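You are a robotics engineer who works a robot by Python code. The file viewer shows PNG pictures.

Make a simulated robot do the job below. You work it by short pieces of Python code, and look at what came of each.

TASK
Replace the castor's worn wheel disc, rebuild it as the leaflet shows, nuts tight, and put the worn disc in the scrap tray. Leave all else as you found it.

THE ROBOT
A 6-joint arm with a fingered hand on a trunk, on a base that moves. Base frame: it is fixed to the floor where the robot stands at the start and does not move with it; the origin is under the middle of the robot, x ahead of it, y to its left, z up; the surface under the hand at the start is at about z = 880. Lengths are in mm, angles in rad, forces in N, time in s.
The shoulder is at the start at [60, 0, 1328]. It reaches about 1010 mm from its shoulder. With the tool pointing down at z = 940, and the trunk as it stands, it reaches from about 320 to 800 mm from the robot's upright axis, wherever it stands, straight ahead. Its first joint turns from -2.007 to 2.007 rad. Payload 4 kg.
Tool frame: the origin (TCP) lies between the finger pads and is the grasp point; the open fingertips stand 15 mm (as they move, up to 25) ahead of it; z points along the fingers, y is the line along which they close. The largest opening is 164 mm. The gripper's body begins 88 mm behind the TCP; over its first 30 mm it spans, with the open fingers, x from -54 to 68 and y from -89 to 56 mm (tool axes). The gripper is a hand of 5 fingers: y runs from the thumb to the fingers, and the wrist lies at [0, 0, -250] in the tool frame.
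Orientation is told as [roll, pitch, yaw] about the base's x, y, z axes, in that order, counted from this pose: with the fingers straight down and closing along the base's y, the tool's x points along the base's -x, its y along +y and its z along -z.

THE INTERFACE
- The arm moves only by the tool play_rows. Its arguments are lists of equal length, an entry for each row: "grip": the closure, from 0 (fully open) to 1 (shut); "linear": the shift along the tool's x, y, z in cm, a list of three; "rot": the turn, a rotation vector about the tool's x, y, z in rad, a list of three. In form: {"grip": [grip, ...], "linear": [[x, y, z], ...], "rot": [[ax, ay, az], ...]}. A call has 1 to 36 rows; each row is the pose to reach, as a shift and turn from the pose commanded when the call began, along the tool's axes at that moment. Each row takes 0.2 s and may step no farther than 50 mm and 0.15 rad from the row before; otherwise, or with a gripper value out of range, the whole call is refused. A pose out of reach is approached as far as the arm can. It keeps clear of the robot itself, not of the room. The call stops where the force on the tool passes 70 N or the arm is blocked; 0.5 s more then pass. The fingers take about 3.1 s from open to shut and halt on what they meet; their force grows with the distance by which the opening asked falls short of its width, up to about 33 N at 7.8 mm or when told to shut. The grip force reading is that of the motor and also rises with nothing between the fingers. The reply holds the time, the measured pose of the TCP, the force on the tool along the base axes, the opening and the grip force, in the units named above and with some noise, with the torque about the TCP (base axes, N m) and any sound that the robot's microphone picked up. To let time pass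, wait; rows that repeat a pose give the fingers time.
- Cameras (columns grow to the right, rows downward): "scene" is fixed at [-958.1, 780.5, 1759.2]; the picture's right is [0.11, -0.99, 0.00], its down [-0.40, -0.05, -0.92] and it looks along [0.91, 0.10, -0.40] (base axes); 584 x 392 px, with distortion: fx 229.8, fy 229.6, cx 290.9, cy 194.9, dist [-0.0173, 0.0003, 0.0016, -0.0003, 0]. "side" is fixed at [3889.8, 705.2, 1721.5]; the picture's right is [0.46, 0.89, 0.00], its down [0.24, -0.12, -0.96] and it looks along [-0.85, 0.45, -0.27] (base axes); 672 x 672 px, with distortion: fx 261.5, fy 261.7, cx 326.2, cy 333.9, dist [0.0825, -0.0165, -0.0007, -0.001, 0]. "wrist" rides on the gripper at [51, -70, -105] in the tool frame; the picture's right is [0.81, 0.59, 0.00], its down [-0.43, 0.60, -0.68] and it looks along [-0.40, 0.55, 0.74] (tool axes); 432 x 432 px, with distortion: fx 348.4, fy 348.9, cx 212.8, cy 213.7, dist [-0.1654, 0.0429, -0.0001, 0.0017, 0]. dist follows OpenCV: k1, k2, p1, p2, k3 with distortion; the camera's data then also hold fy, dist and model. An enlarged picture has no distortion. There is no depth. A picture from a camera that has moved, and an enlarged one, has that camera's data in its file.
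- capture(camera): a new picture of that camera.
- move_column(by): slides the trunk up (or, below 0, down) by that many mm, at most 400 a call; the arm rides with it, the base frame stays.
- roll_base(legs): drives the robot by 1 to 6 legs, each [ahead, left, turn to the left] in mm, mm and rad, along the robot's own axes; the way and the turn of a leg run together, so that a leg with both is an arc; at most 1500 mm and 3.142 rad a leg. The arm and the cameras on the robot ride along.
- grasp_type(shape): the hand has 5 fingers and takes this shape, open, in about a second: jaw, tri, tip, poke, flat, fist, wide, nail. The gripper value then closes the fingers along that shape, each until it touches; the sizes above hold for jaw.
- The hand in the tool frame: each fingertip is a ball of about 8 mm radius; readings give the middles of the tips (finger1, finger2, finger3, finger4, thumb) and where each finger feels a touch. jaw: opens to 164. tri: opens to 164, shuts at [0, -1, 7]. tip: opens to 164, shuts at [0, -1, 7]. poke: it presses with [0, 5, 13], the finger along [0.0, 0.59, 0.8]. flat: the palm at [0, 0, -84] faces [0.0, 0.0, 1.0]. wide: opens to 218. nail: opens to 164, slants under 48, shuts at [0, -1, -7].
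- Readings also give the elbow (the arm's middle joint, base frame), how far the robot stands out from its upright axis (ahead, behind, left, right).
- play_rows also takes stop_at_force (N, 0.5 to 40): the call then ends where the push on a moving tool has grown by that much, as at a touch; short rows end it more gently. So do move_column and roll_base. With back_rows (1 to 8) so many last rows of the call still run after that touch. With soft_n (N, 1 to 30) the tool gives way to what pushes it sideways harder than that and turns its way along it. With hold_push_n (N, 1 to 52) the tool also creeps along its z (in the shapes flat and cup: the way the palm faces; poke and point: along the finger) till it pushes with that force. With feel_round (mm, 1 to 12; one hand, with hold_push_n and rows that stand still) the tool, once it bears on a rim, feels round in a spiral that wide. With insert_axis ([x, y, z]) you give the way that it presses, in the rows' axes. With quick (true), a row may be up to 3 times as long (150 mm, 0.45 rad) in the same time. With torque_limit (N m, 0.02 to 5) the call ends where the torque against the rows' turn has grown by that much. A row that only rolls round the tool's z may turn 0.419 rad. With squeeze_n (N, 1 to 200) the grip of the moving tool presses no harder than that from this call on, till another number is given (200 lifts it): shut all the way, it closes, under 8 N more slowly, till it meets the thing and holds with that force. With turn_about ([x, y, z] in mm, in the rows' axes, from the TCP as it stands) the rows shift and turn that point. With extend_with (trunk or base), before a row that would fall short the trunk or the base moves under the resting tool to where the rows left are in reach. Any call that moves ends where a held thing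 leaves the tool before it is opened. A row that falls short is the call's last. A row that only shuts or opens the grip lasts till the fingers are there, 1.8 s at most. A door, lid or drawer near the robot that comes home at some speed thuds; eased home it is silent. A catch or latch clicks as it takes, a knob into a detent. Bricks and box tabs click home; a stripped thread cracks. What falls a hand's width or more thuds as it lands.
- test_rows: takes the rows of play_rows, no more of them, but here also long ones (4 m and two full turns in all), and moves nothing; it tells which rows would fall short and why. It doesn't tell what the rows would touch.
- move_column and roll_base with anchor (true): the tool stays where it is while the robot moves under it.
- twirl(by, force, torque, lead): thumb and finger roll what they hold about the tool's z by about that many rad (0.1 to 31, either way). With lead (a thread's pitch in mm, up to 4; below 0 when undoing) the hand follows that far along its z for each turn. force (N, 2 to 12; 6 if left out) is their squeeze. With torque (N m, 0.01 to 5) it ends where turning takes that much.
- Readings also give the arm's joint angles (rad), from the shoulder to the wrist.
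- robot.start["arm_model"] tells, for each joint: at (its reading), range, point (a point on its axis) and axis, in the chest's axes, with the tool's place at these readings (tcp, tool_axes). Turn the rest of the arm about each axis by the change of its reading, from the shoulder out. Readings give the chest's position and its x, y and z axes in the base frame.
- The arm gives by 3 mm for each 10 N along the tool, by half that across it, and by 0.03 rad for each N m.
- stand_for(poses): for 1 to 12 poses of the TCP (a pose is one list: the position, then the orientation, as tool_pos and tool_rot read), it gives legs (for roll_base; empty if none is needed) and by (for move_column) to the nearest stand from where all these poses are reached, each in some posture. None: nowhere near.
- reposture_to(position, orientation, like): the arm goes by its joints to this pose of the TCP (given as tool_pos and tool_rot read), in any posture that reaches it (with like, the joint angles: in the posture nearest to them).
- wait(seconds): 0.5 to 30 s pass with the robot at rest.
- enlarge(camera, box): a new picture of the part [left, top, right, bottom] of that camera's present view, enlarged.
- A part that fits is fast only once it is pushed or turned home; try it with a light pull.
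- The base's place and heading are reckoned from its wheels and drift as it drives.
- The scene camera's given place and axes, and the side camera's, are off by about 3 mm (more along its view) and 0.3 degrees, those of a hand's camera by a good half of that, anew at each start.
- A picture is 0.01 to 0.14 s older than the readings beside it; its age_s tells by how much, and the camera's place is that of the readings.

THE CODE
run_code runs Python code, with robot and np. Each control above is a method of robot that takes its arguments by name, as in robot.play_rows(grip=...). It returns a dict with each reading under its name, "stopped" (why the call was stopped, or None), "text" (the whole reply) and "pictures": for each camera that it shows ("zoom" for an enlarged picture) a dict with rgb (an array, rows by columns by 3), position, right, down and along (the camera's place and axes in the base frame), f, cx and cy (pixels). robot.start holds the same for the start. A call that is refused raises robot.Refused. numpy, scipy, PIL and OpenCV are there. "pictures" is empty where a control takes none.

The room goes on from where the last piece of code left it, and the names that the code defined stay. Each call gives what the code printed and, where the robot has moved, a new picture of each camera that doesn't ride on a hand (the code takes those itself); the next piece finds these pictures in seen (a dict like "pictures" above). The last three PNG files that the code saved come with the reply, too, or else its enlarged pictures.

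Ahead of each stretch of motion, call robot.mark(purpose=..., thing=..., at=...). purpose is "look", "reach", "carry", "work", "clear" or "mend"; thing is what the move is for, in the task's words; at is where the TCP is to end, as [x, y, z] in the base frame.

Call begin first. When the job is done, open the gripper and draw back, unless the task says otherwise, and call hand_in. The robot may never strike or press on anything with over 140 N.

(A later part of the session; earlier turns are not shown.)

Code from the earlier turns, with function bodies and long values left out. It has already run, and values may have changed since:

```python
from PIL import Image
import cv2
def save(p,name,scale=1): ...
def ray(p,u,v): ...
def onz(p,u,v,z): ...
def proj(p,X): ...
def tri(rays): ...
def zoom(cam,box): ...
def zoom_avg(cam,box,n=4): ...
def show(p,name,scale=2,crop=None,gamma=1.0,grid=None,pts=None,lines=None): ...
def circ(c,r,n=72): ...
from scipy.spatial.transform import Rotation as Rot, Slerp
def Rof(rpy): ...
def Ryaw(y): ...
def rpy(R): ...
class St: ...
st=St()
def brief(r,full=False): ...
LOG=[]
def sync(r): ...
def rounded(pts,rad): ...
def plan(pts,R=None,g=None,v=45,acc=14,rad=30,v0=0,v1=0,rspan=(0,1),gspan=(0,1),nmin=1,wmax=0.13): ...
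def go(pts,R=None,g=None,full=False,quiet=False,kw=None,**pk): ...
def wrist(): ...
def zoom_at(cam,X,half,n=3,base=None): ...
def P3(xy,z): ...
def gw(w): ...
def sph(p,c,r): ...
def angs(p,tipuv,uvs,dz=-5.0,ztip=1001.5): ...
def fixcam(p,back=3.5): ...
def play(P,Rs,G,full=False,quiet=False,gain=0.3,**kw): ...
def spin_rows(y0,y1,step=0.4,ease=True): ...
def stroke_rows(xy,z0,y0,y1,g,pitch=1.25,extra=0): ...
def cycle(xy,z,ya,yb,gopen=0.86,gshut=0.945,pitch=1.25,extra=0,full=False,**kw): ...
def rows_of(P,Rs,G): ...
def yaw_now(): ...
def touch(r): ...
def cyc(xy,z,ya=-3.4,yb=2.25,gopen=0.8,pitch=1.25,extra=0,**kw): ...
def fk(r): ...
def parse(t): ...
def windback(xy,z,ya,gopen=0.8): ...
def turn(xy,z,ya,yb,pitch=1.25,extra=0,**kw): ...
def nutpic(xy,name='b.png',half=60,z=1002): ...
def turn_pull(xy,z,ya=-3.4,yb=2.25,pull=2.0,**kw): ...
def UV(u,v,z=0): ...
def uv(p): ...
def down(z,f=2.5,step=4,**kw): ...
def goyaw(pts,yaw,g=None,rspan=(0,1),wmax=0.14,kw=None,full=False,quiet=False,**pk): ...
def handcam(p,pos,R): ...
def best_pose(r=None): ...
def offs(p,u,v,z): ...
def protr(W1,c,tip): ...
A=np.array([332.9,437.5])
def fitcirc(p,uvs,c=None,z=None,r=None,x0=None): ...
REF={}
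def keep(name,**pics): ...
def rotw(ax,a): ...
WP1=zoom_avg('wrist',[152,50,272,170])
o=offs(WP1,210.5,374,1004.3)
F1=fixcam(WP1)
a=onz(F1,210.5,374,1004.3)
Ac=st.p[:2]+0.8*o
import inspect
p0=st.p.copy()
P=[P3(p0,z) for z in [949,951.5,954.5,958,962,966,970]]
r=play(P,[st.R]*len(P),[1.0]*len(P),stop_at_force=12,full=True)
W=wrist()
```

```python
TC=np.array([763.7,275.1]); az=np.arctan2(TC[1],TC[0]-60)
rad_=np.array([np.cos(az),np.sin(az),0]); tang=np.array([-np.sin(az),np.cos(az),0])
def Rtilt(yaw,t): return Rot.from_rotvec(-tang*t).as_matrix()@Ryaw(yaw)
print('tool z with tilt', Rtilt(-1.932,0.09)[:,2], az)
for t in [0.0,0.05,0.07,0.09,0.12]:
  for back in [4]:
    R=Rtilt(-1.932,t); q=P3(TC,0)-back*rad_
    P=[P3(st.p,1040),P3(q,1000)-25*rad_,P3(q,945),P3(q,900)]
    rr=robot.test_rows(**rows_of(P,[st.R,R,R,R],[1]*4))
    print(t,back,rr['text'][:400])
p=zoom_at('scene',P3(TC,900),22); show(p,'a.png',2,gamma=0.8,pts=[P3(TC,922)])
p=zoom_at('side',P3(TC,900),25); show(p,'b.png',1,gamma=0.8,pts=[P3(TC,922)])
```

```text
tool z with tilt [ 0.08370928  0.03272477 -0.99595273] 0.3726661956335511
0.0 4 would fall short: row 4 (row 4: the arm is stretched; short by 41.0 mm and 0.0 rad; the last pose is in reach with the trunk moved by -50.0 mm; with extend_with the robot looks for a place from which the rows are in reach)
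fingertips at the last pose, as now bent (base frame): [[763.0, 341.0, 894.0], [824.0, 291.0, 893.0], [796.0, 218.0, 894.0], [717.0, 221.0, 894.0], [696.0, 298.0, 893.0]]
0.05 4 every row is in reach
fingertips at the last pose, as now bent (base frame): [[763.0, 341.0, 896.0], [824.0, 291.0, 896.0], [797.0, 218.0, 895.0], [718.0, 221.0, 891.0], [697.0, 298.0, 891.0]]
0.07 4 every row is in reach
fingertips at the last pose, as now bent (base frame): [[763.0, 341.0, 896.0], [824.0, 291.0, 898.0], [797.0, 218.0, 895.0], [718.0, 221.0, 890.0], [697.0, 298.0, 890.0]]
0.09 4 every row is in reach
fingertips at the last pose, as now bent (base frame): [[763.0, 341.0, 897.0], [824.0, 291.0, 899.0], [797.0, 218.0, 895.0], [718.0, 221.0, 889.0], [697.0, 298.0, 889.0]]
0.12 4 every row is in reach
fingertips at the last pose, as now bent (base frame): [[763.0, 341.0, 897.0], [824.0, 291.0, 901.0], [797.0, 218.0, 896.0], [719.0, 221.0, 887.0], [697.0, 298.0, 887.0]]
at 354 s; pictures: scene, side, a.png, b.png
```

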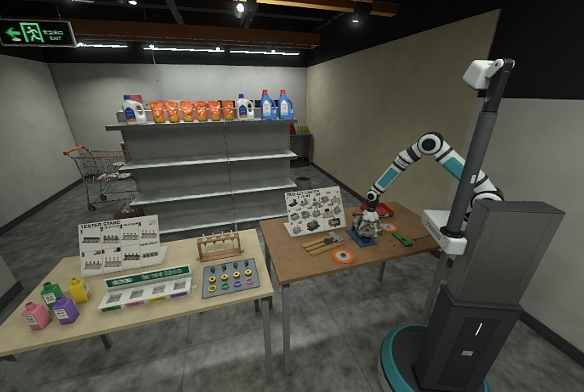

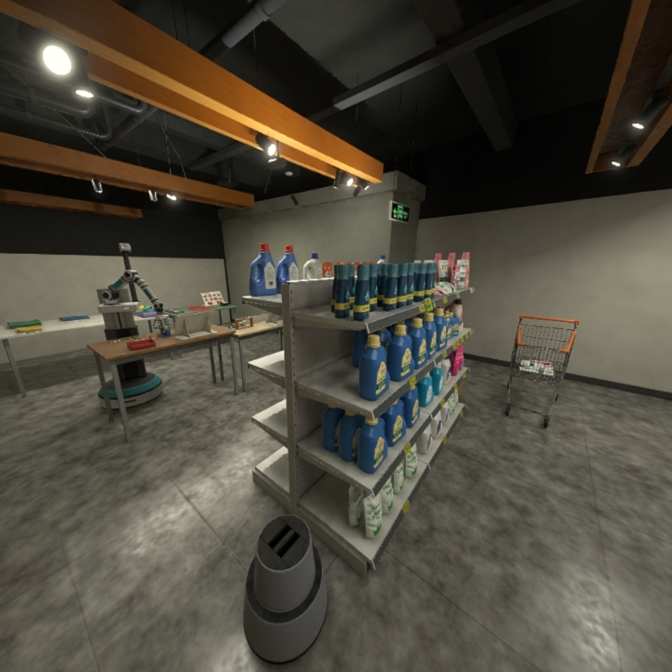

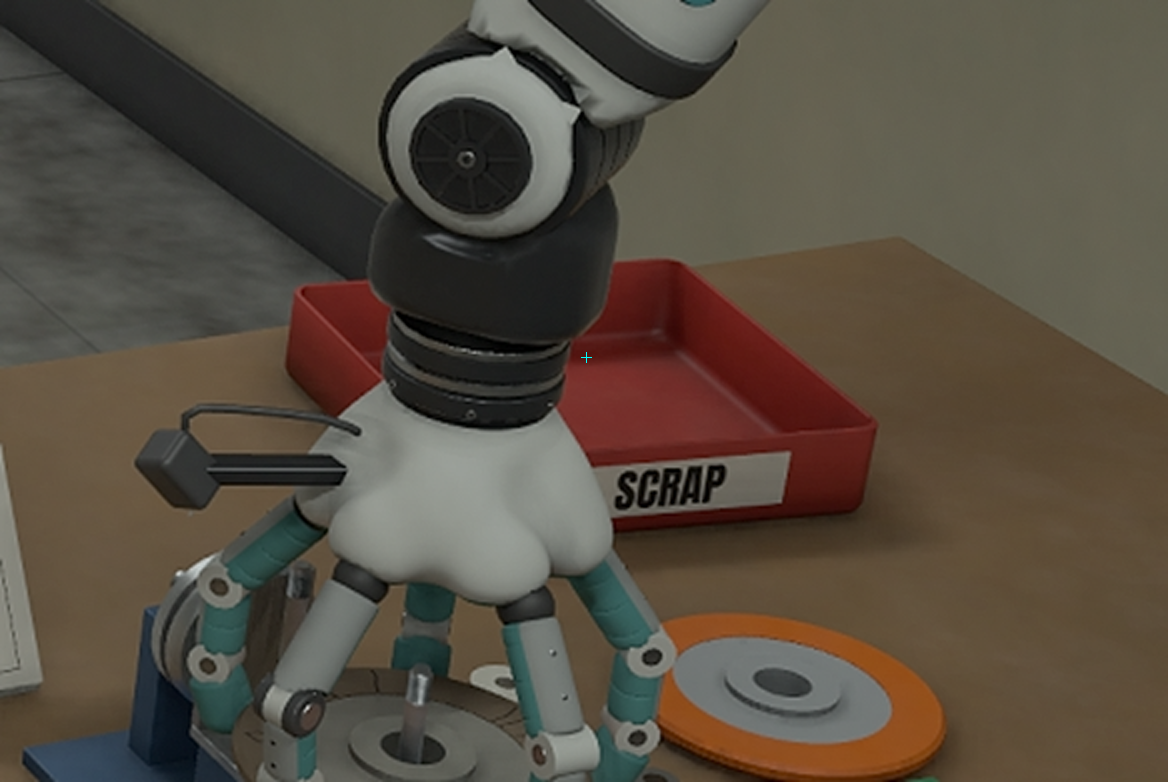

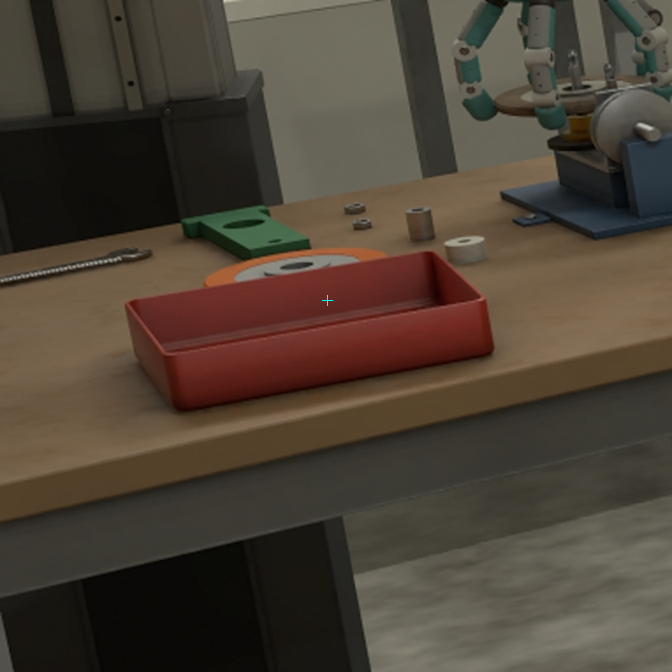

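```python
RT=Rtilt(-1.932,0.06)
q=P3(TC,0)-5*rad_
r=go([P3(st.p,1062),P3(q,1040)-110*rad_,P3(q,965)],RT,1.0,rad=30,rspan=(0.3,0.95),full=True)
W=wrist(); show(W,'a.png',2,gamma=0.7,grid=50)
p=zoom_at('scene',P3(TC,920),22); show(p,'b.png',2,gamma=0.8,pts=[P3(TC,922)])
p2=zoom_at('side',P3(TC,920),25); show(p2,'c.png',1,gamma=0.8,pts=[P3(TC,922)])
```

```text
t: 357.9
tool_pos: [760.3, 273.8, 965.6]
tool_rot: [0.039, 0.042, -1.929]
ft_force: [1.1, -0.1, -0.9]
ft_torque: [-0.01, -0.03, -0.01]
width: 116.7
grasp_force: 12.0
shape: jaw
fingertips: [[62.3, -22.6, 5.7], [38.3, 52.5, 7.2], [-38.3, 53.4, 6.6], [-64.2, -21.3, 6.2], [-1.0, -68.1, 6.6]]
touch: [[59.0, -20.1, 6.0], [36.0, 48.6, 6.9], [-36.9, 48.1, 6.7], [-59.1, -21.3, 6.1], [-0.8, -63.2, 6.3]]
joint angles: [-0.37, 1.372, 0.0, 0.651, 0.005, 1.058, 0.728]
elbow: [389.3, 127.0, 1361.7]
joints allow a turn about the tool's z of: [2.269, -3.665]
trunk travel left (down, up): [-856.0, 134.0]
robot x, y, heading: [2.8, -1.3, 0.004]
stands out: [846.0, 308.0, 371.0, 308.0]
chest position: [3.5, 2.1, 1327.6]
chest axes: [[1.0, 0.0, -0.0024], [0.0, 1.0, -0.002], [0.0024, 0.002, 1.0]]
at 358 s; pictures: scene, side, a.png, b.png, c.png
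```

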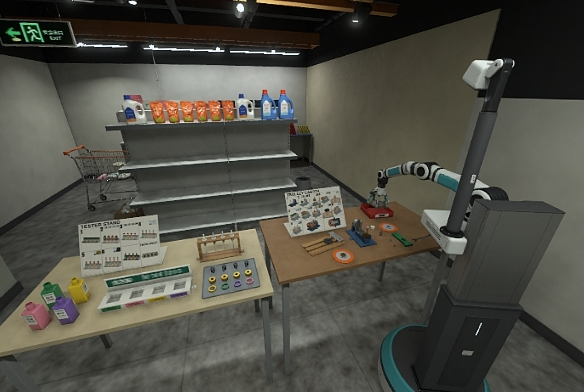

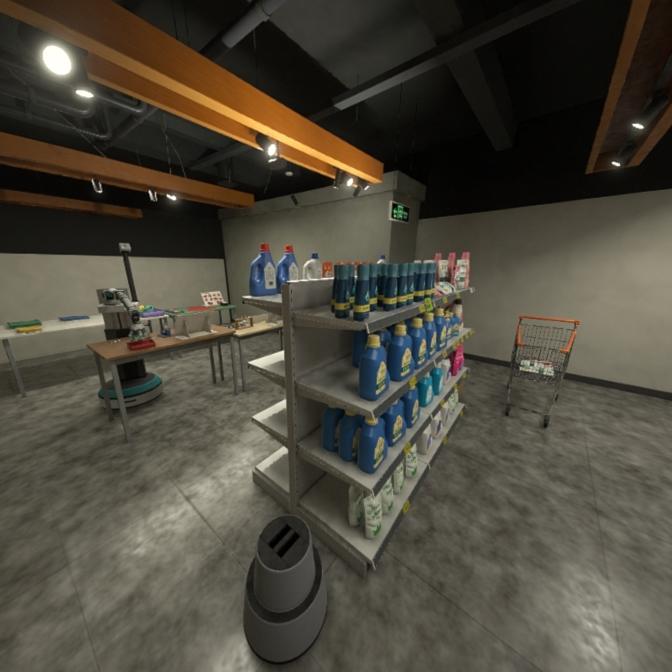

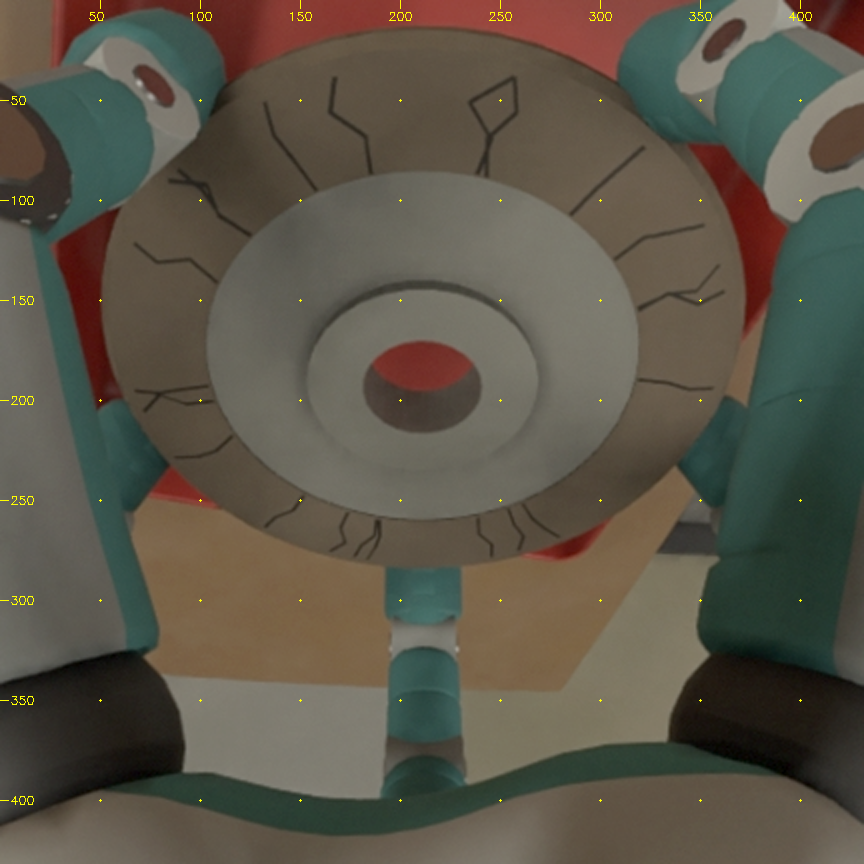

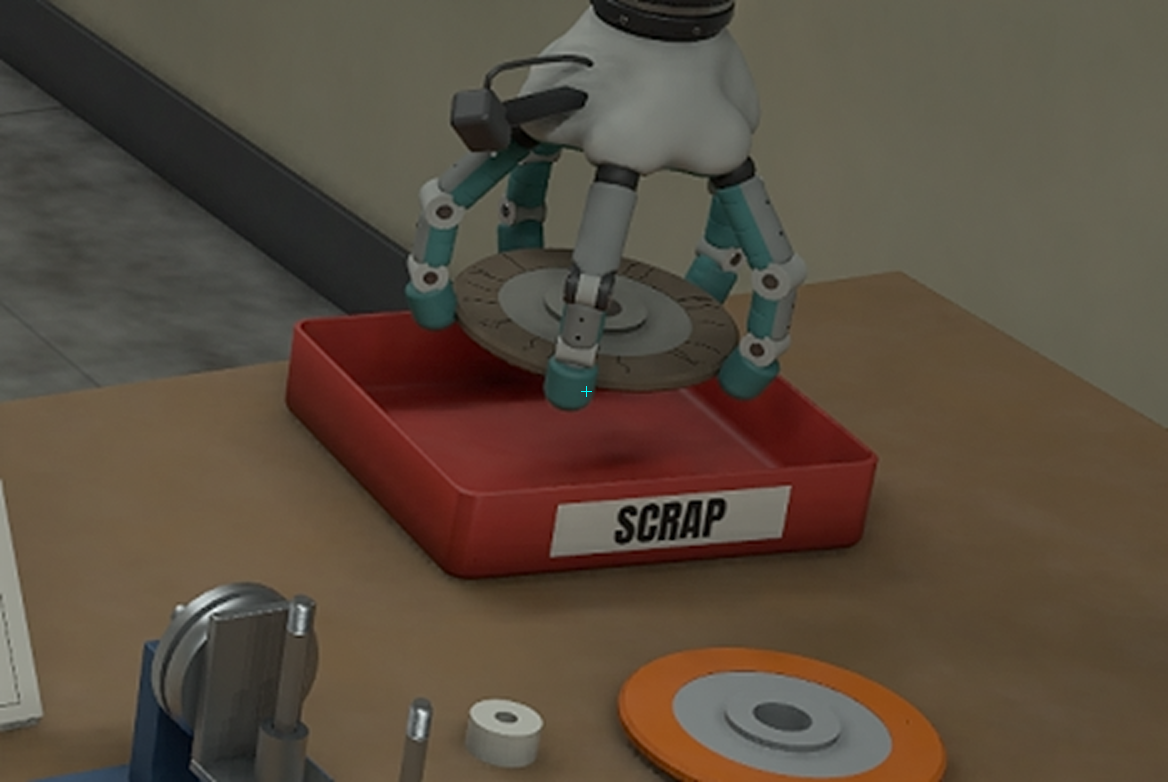

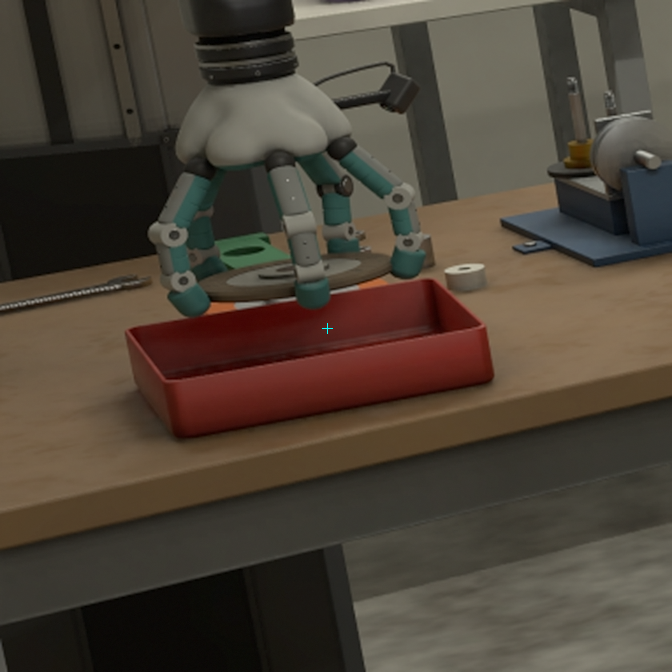

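```python
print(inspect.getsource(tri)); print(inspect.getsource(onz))
s=lambda u,v:((u+0.5)/2-0.5,(v+0.5)/2-0.5)
ta=np.radians(15.3); TU=np.array([np.cos(ta),np.sin(ta),0]); TV=np.array([-np.sin(ta),np.cos(ta),0])
def tl(X): d=np.array(X)-P3(TC,0); return np.array([d@TU,d@TV,d[2]]).round(1)
for nm,(a,b) in dict(nl=((462,491),(431,281)),nr=((878,457),(127,330)),fl=((297,321),(487,325)),disc=((597,304),(292,271))).items():
    X=tri([(p,*s(*a)),(p2,*b)]) if True else None
    print(nm,X)
```

```text
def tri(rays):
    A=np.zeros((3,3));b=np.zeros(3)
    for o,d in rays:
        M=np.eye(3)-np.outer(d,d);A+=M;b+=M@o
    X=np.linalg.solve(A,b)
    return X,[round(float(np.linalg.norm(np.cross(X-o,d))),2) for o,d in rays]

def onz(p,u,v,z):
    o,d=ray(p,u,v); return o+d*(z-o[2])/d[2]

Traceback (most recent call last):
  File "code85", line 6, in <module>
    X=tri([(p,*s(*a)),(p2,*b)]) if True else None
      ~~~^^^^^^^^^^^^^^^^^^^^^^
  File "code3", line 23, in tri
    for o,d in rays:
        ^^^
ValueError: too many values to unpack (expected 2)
at 358 s; pictures: none, as the robot has not moved
```

```python
for nm,(a,b) in dict(nl=((462,491),(431,281)),nr=((878,457),(127,330)),fl=((297,321),(487,325)),disc=((597,304),(292,271))).items():
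    X,e=tri([ray(p,*s(*a)),ray(p2,*b)])
    print(nm,tl(X),e, tl(onz(p,*s(*a),922 if nm!='disc' else 966)), tl(onz(p2,*b,922 if nm!='disc' else 966)))
print('fr',tl(onz(p2,172,381,922)))
print('tcp',tl(st.last['tool_pos']))
Wf=fixcam(W)
for uv_ in [(280,279),(75,247),(108,253),(302,260),(372,170),(385,148),(27,15)]:
    print(uv_, tl(onz(Wf,*uv_,920)))
```

```text
nl [-75.9  89.3 921. ] [8.34, 8.34] [-82.  101.2 922. ] [-89.1  83.8 922. ]
nr [ -75.4 -106.5  922.3] [6.88, 6.88] [-80.4 -96.4 922. ] [ -94.2 -110.2  922. ]
fl [ 90.8  92.2 923.5] [6.68, 6.68] [ 90.1  99.3 922. ] [ 73.1  89.  922. ]
disc [  6.4  -9.3 966.2] [7.38, 7.38] [9.00e-01 1.10e+00 9.66e+02] [-12.2 -13.2 966. ]
fr [  75.4 -106.4  922. ]
tcp [-3.600e+00 -4.000e-01  9.656e+02]
(280, 279) [ 84.8 -99.7 920. ]
(75, 247) [ -63.1 -100.6  920. ]
(108, 253) [ -41.3 -100.9  920. ]
(302, 260) [ 90.6 -75.4 920. ]
(372, 170) [ 93.    7.1 920. ]
(385, 148) [ 91.4  22.2 920. ]
(27, 15) [-92.1  36.6 920. ]
at 358 s; pictures: none, as the robot has not moved
```

```python
q=st.p-1.5*TU
P=[P3(q,z) for z in [960,952,944,936,929,922,916,911,907,903,900,897]]
r=play(P,[st.R]*len(P),[1.0]*len(P),stop_at_force=2.5,full=True)
p=zoom_at('scene',P3(TC,920),22); show(p,'b.png',2,gamma=0.8)
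p2=zoom_at('side',P3(TC,920),25); show(p2,'c.png',1,gamma=0.8)
W=wrist(); show(W,'a.png',2,gamma=0.7,grid=50)
```

```text
t: 361.4
tool_pos: [758.8, 274.4, 903.6]
tool_rot: [0.041, 0.041, -1.931]
ft_force: [-0.2, 0.7, -1.0]
ft_torque: [0.01, 0.04, 0.02]
width: 116.7
grasp_force: 11.5
shape: jaw
fingertips: [[63.9, -21.7, 6.3], [38.3, 52.5, 7.2], [-38.3, 53.4, 6.6], [-64.0, -21.9, 6.1], [-1.0, -68.1, 6.6]]
touch: [[58.9, -19.6, 6.0], [35.6, 49.1, 7.7], [-36.5, 47.8, 7.1], [-58.6, -21.3, 5.8], [-1.6, -63.2, 7.2]]
joint angles: [-0.372, 1.532, 0.0, 0.508, 0.005, 1.04, 0.73]
elbow: [392.2, 126.6, 1302.3]
joints allow a turn about the tool's z of: [2.269, -3.665]
trunk travel left (down, up): [-856.0, 134.0]
robot x, y, heading: [2.8, -1.3, 0.004]
stands out: [844.0, 308.0, 370.0, 308.0]
chest position: [3.5, 2.1, 1327.6]
chest axes: [[1.0, 0.0, -0.0024], [0.0, 1.0, -0.002], [0.0024, 0.002, 1.0]]
stopped in row 12: the force on the tool changed by as much as was asked; the commanded pose now lies on the row's line, as far along as the tool got
at 361 s; pictures: scene, side, b.png, c.png, a.png
```

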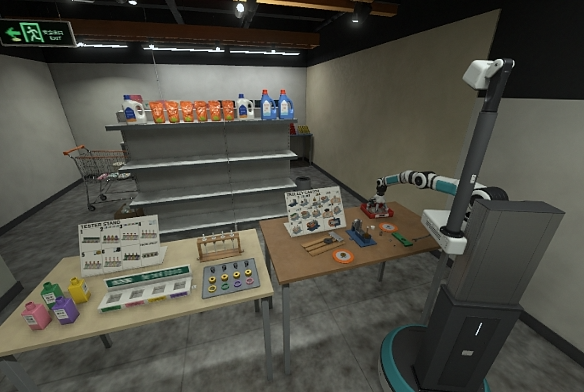

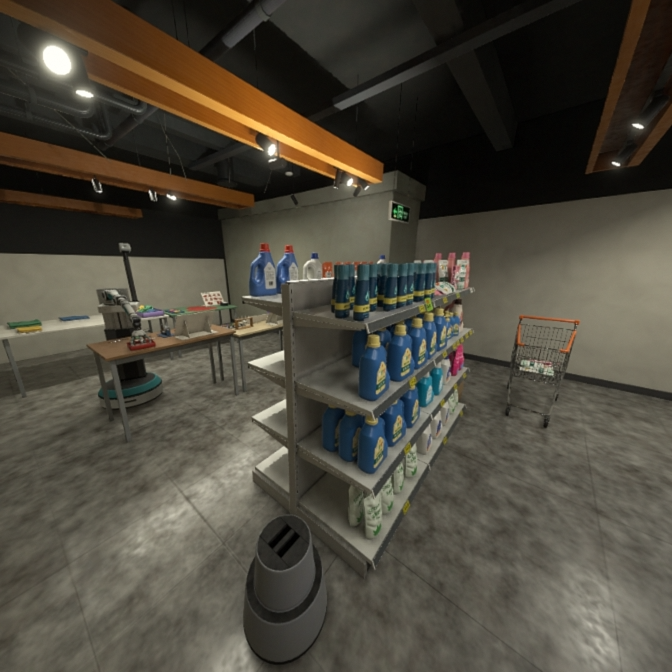

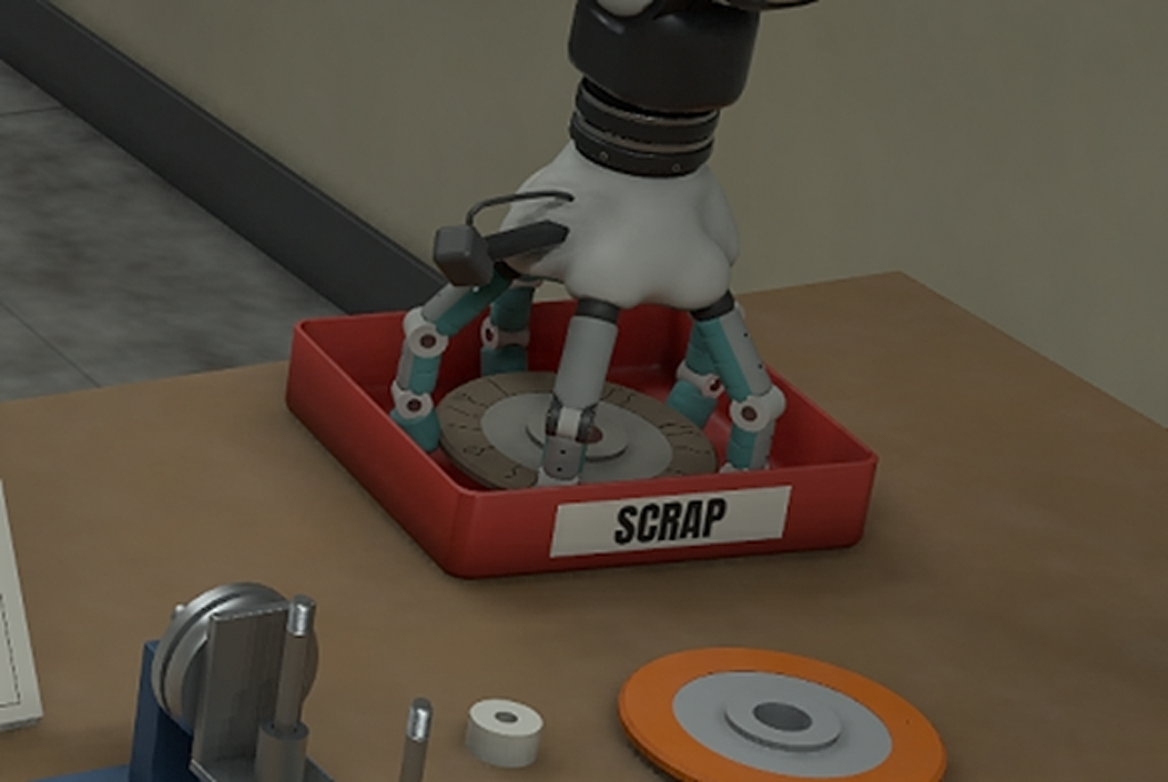

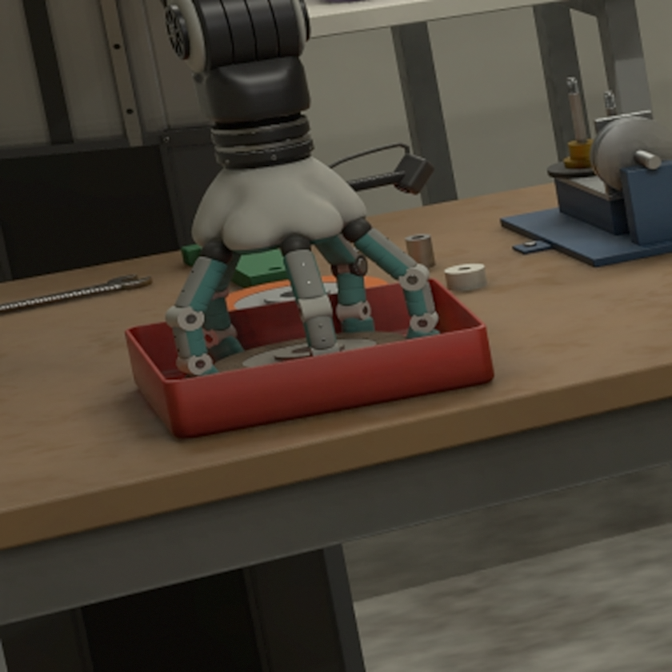

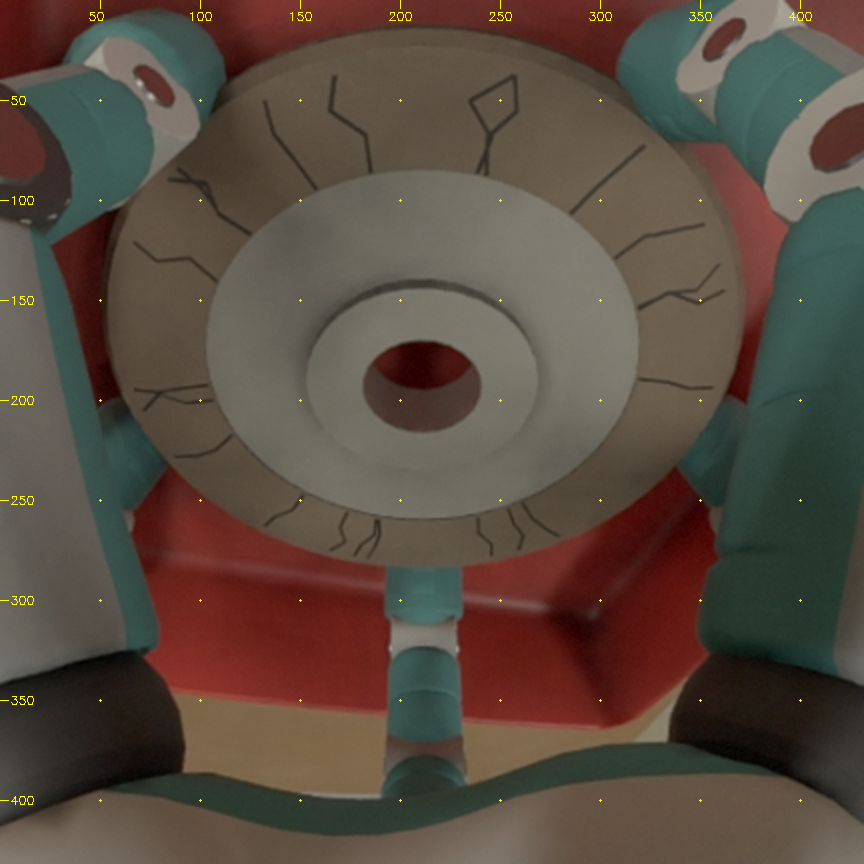

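```python
robot.mark(purpose='clear',thing='worn wheel disc',at=P3(st.p,975).tolist())
r=play([st.p.copy()]*2,[st.R]*2,[gw(130)]*2,full=True,gain=0)
W=wrist(); show(W,'a.png',2,gamma=0.7,grid=50)
```

```text
t: 363.6
tool_pos: [757.9, 273.3, 903.2]
tool_rot: [0.042, 0.042, -1.931]
ft_force: [0.3, -0.6, -1.0]
mean force: [-0.08, 0.01, -0.59]
ft_torque: [-0.03, 0.02, 0.0]
width: 129.5
grasp_force: 0.1
shape: jaw
fingertips: [[70.0, -22.9, 6.7], [42.5, 58.4, 6.4], [-42.8, 58.8, 6.0], [-70.2, -23.5, 6.1], [-0.5, -73.0, 7.0]]
joint angles: [-0.37, 1.517, 0.0, 0.534, 0.005, 1.026, 0.728]
elbow: [390.7, 126.1, 1307.2]
joints allow a turn about the tool's z of: [2.269, -3.665]
trunk travel left (down, up): [-856.0, 134.0]
robot x, y, heading: [2.8, -1.3, 0.004]
stands out: [845.0, 308.0, 369.0, 308.0]
chest position: [3.4, 2.0, 1327.6]
chest axes: [[1.0, 0.0, -0.0023], [0.0, 1.0, -0.0019], [0.0023, 0.0019, 1.0]]
at 364 s; pictures: scene, side, a.png
```

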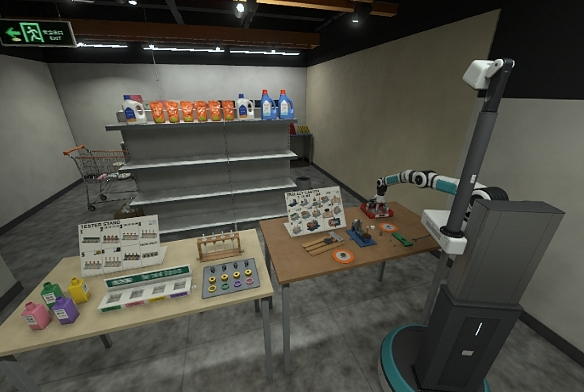

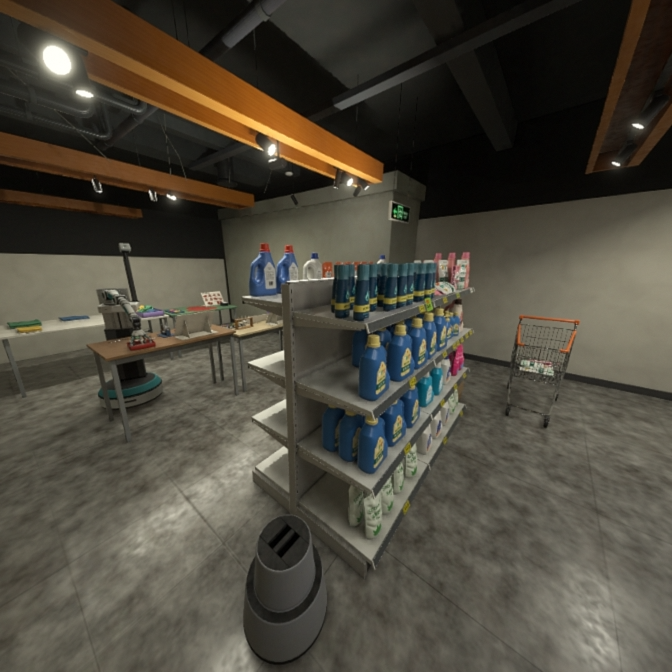

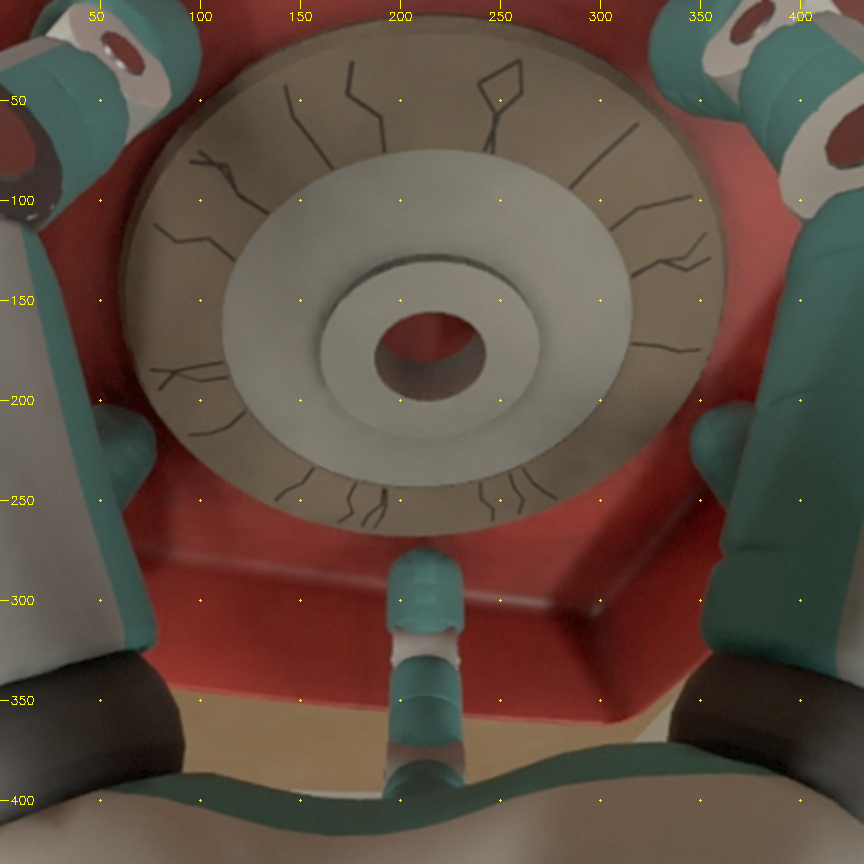

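```python
ND=np.array([529.4,244.5])
robot.mark(purpose='reach',thing='new wheel disc',at=[529.4,244.5,897])
r=go([P3(st.p,985),P3(ND,985),P3(ND,925)],Ryaw(-1.80),gw(142),rad=35,rspan=(0.3,0.9),gspan=(0.35,0.6),full=True)
W=wrist(); show(fixcam(W),'a.png',2,gamma=0.7,grid=50,pts=[P3(ND,892.3)])
p=zoom_at('scene',P3([640,260],900),30); show(p,'b.png',2,gamma=0.8)
```

```text
t: 366.7
tool_pos: [528.9, 244.1, 923.3]
tool_rot: [0.003, 0.0, -1.8]
ft_force: [0.7, -0.2, 0.1]
ft_torque: [0.03, 0.0, 0.01]
width: 140.2
grasp_force: 0.2
shape: jaw
fingertips: [[75.2, -23.9, 7.3], [45.4, 63.7, 6.8], [-45.9, 64.0, 6.2], [-73.8, -24.6, 6.1], [0.0, -79.2, 6.5]]
joint angles: [-0.48, 0.911, 0.0, 1.749, 0.0, 0.478, 0.707]
elbow: [331.3, 139.2, 1516.0]
joints allow a turn about the tool's z of: [2.269, -3.665]
trunk travel left (down, up): [-856.0, 134.0]
robot x, y, heading: [2.8, -1.3, 0.004]
stands out: [617.0, 308.0, 338.0, 308.0]
chest position: [3.3, 3.2, 1327.9]
chest axes: [[1.0, 0.0, -0.0016], [0.0, 1.0, -0.0019], [0.0016, 0.0019, 1.0]]
at 367 s; pictures: scene, side, a.png, b.png
```

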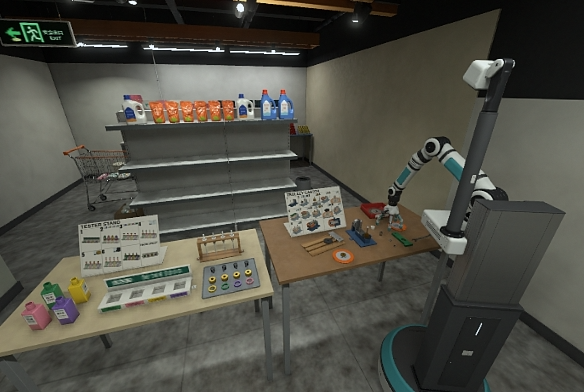

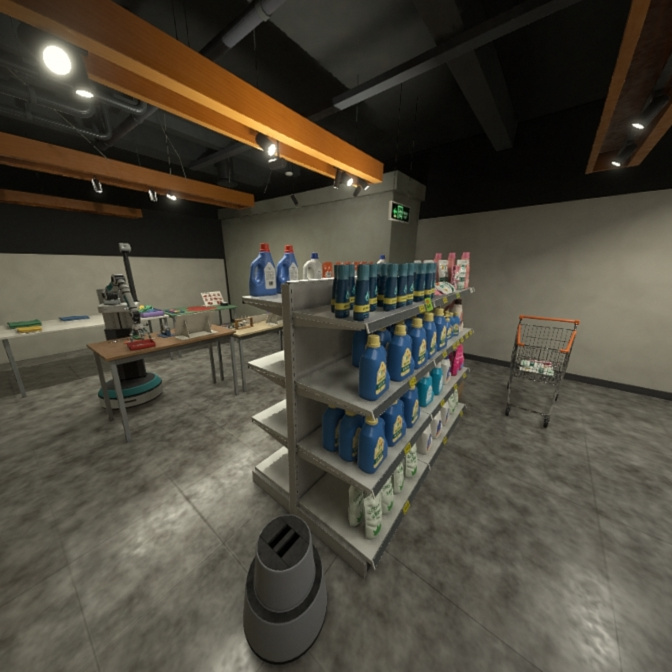

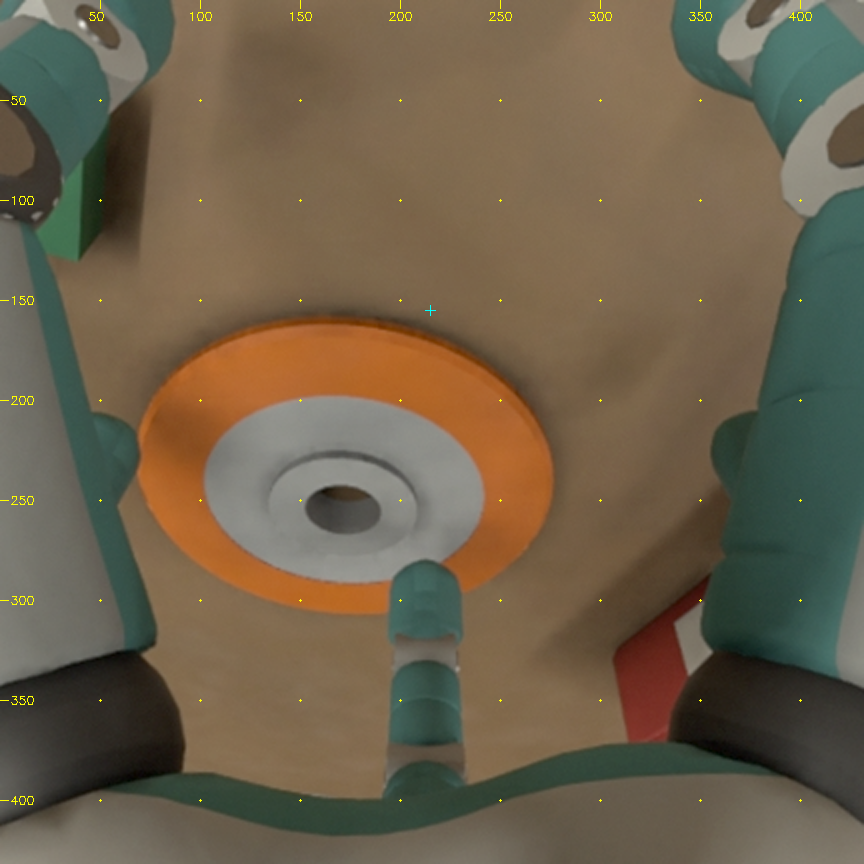

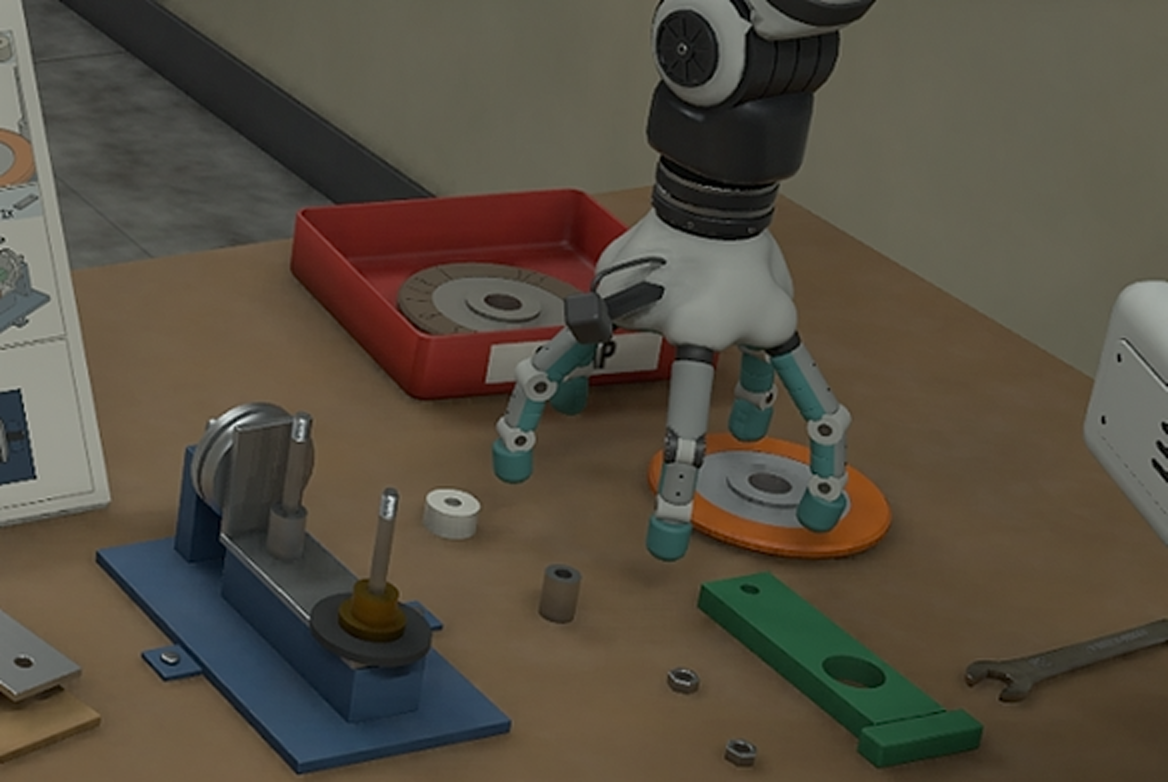

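```python
o=offs(W,171.3,254.5,892.3); print(o, st.p[:2]+o, uv(P3(st.p[:2]+o,890)))
print(onz(fixcam(W),171.3,254.5,892.3))
X=P3(st.p[:2]+o,890)
s0=robot.start['pictures']['scene']; s1=seen['scene']
u,v=proj(s0,X)[0]; print(u,v)
show(s0,'a.png',10,crop=[int(u)-35,int(v)-30,int(u)+35,int(v)+30],pts=[X])
show(s1,'b.png',10,crop=[int(u)-35,int(v)-30,int(u)+35,int(v)+30],pts=[X])
for nm,px in dict(lever_corner=(38,129),lever_top=(52,100)).items(): print(nm, uv(onz(fixcam(W),*px,892.3)))
```

```text
[ 28.58 -71.35] [557.83 173.03] [581.2 -57.9]
[555.91525474 174.39057766 892.3       ]
397.37446993102174 225.33098657652224
lever_corner [501.3   8.9]
lever_top [507.4  25.2]
at 367 s; pictures: a.png, b.png
```

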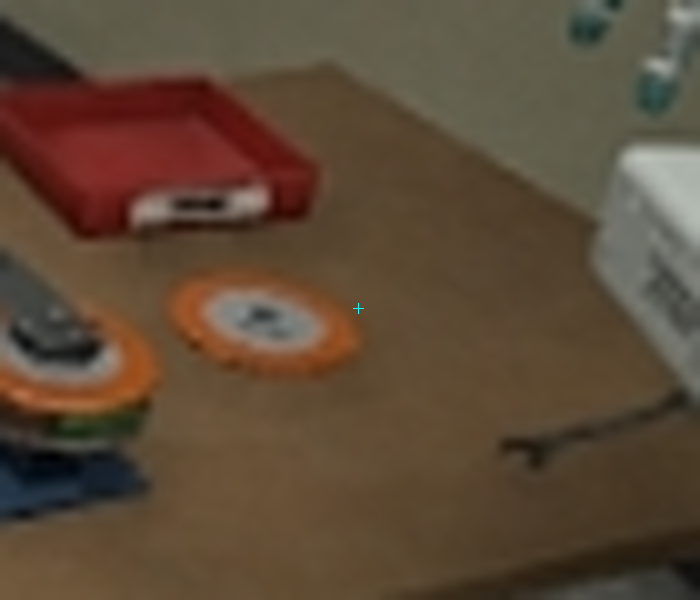

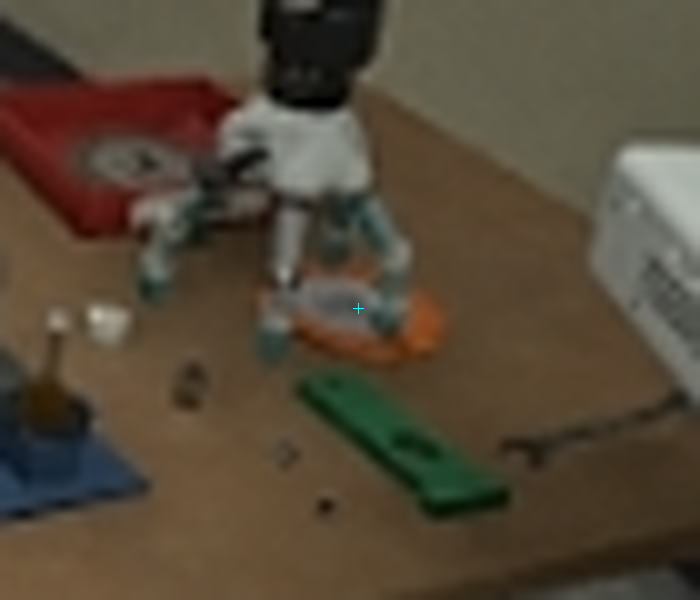

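```python
ims=[]
for k in ['lever_rest','lever_rest_open','spacer_seated','spacer_rest','spacer_rest_open','ldisc_seated']:
    e=REF[k]; w=e.get('w')
    a=np.asarray(w['rgb']).copy()
    for X,col in [(UV(582.5,19,892),(0,255,255)),(UV(581,-58,892),(255,0,255))]:
        u,v=proj(fixcam(w),X)[0]
        if abs(u)<2000 and abs(v)<2000: cv2.drawMarker(a,(int(u),int(v)),col,cv2.MARKER_CROSS,14,2)
    cv2.putText(a,k,(5,420),0,0.6,(255,255,0),2); ims.append(a)
    print(k,e['read']['t'],e['cmd'].round(1),e['read']['ft_force'],e['read']['fingertips'])
Image.fromarray(np.vstack([np.hstack(ims[:3]),np.hstack(ims[3:])])).save('a.png')
for t in LOG[-16:-4]:
    L=t.split('\n'); print(' | '.join(l for l in L if l.split(':')[0] in ('t','tool_pos','ft_force','width','touch','sound') or 'stop' in l or 'sound' in l or 'hear' in l))
```

```text
lever_rest 326.4 [367.9 182.7 895.7] [-0.8, 0.2, 0.6] [[89.6, -28.2, 5.0], [17.3, 22.4, 5.8], [-16.9, 22.5, 6.3], [-98.4, -31.8, 1.4], [0.0, -30.0, 6.5]]
lever_rest_open 327.9 [367.9 182.7 896.2] [0.4, -0.2, 0.5] [[110.5, -34.8, -8.6], [21.9, 30.0, 6.8], [-22.4, 29.5, 7.0], [-106.1, -34.0, -3.7], [-0.7, -37.1, 6.1]]
spacer_seated 334.5 [332.9 437.4 965.5] [0.1, -0.4, -0.6] [[112.2, -36.9, -10.2], [10.9, 15.0, 6.0], [-10.6, 14.5, 5.7], [-113.0, -37.3, -10.8], [0.1, -20.2, 5.7]]
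spacer_rest 342.9 [515.  353.5 896. ] [0.4, 1.1, 0.6] [[88.4, -29.0, 5.2], [12.3, 14.9, 6.8], [-10.4, 14.5, 5.9], [-87.8, -29.5, 4.8], [-0.3, -19.4, 6.0]]
spacer_rest_open 344.4 [515.  353.5 896. ] [-0.4, -0.5, 0.2] [[110.8, -35.9, -10.2], [17.0, 22.6, 5.8], [-16.2, 21.4, 5.7], [-111.3, -35.8, -8.9], [0.2, -28.7, 7.3]]
ldisc_seated 352.2 [332.  436.6 947.3] [0.4, -0.9, 0.4] [[63.9, -20.9, 5.8], [39.0, 54.0, 6.9], [-39.3, 54.0, 6.3], [-64.2, -21.3, 6.2], [-1.0, -68.1, 6.6]]
t: 327.9 | tool_pos: [367.2, 184.8, 897.4] | ft_force: [0.4, -0.2, 0.5] | width: 58.6
t: 331.4 | tool_pos: [332.5, 436.8, 1024.9] | ft_force: [-0.4, 0.0, 0.3] | width: 41.9
t: 333.0 | tool_pos: [333.2, 435.7, 966.0] | ft_force: [1.1, 0.0, 0.4] | width: 41.9
t: 334.5 | tool_pos: [333.2, 435.7, 966.4] | ft_force: [0.1, -0.4, -0.6] | width: 23.6 | touch: [-, [5.7, 10.9, 5.5], [-6.9, 10.3, 7.2], -, [0.2, -13.8, 7.1]]
t: 337.8 | tool_pos: [332.3, 439.2, 1032.8] | ft_force: [-0.2, 0.4, -1.4] | width: 21.3 | touch: [-, [7.5, 10.4, 5.3], [-6.9, 9.5, 8.0], -, [-0.7, -13.2, 7.4]]
t: 340.8 | tool_pos: [513.6, 354.9, 910.3] | ft_force: [-0.4, 0.5, -0.3] | width: 22.5 | touch: [-, [7.4, 10.6, 6.7], [-6.6, 9.9, 5.7], -, [0.3, -14.3, 6.6]]
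t: 342.9 | tool_pos: [514.4, 354.6, 896.0] | ft_force: [0.4, 1.1, 0.6] | width: 23.3 | touch: [-, [6.4, 11.0, 5.7], [-6.7, 10.5, 6.7], -, [-0.5, -13.7, 5.7]] | stopped in row 7: the force on the tool changed by as much as was asked; the commanded pose now lies on the row's line, as far along as the tool got
t: 344.4 | tool_pos: [514.4, 354.6, 895.9] | ft_force: [-0.4, -0.5, 0.2] | width: 40.2
t: 347.6 | tool_pos: [332.8, 438.5, 1035.5] | ft_force: [0.1, 0.9, -1.0] | width: 145.5
t: 350.4 | tool_pos: [332.8, 436.6, 945.5] | ft_force: [0.3, -0.6, 0.1] | width: 137.7
t: 352.2 | tool_pos: [332.8, 436.9, 945.4] | ft_force: [0.4, -0.9, 0.4] | width: 117.7 | touch: [[59.5, -19.0, 5.3], [36.9, 48.1, 6.6], [-35.7, 49.1, 6.3], [-58.7, -19.7, 5.7], [-1.1, -62.9, 7.1]]
t: 354.0 | tool_pos: [331.9, 435.9, 970.8] | ft_force: [0.3, -0.4, -1.2] | width: 117.1 | touch: [[58.5, -20.4, 5.8], [36.0, 48.5, 7.9], [-36.4, 49.4, 5.8], [-58.5, -19.9, 6.4], [-0.4, -63.0, 7.9]]
at 367 s; pictures: a.png
```

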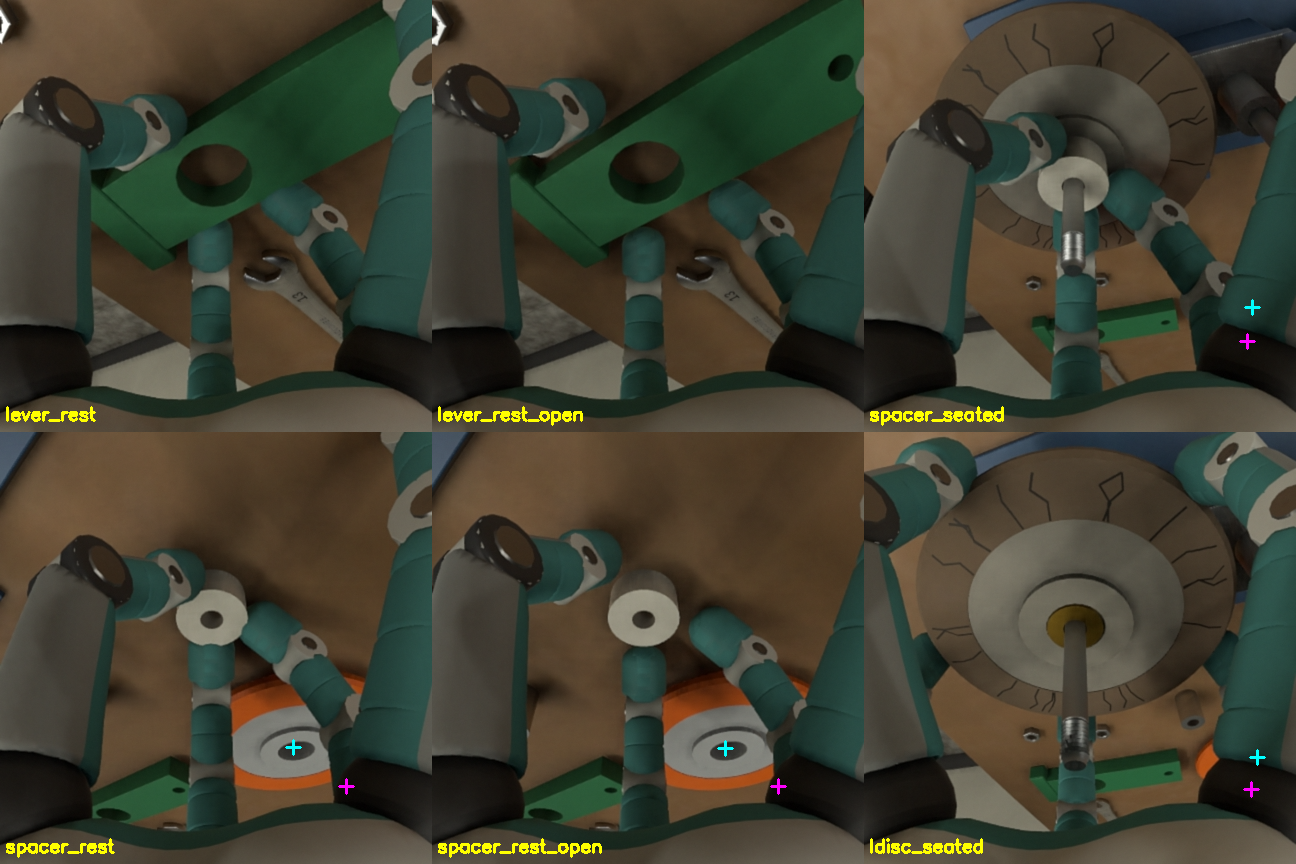

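```python
ND=np.array([557.0,173.6])
robot.mark(purpose='reach',thing='new wheel disc',at=[557.0,173.6,897])
r=goyaw([P3(ND,921)],-2.428,gw(142),full=True)
W=wrist(); show(fixcam(W),'a.png',2,gamma=0.7,grid=50,pts=[P3(ND,892.3)])
p=zoom_at('scene',P3([450,330],900),45); show(p,'b.png',2,gamma=0.8)
```

```text
t: 368.3
tool_pos: [557.0, 174.1, 918.9]
tool_rot: [-0.002, 0.002, -2.43]
ft_force: [0.6, 0.1, 0.1]
ft_torque: [0.02, -0.03, -0.01]
width: 140.2
grasp_force: 0.0
shape: jaw
fingertips: [[75.2, -23.9, 7.3], [45.4, 63.7, 6.8], [-45.9, 64.0, 6.2], [-73.8, -24.6, 6.1], [0.0, -79.2, 6.5]]
joint angles: [-0.335, 0.916, 0.0, 1.751, 0.005, 0.471, 1.189]
elbow: [349.2, 103.2, 1513.8]
joints allow a turn about the tool's z of: [1.745, -4.189]
trunk travel left (down, up): [-856.0, 134.0]
robot x, y, heading: [2.8, -1.3, 0.004]
stands out: [649.0, 308.0, 308.0, 308.0]
chest position: [3.5, 2.8, 1327.9]
chest axes: [[1.0, 0.0, -0.0018], [0.0, 1.0, -0.0016], [0.0018, 0.0016, 1.0]]
at 368 s; pictures: scene, side, a.png, b.png
```

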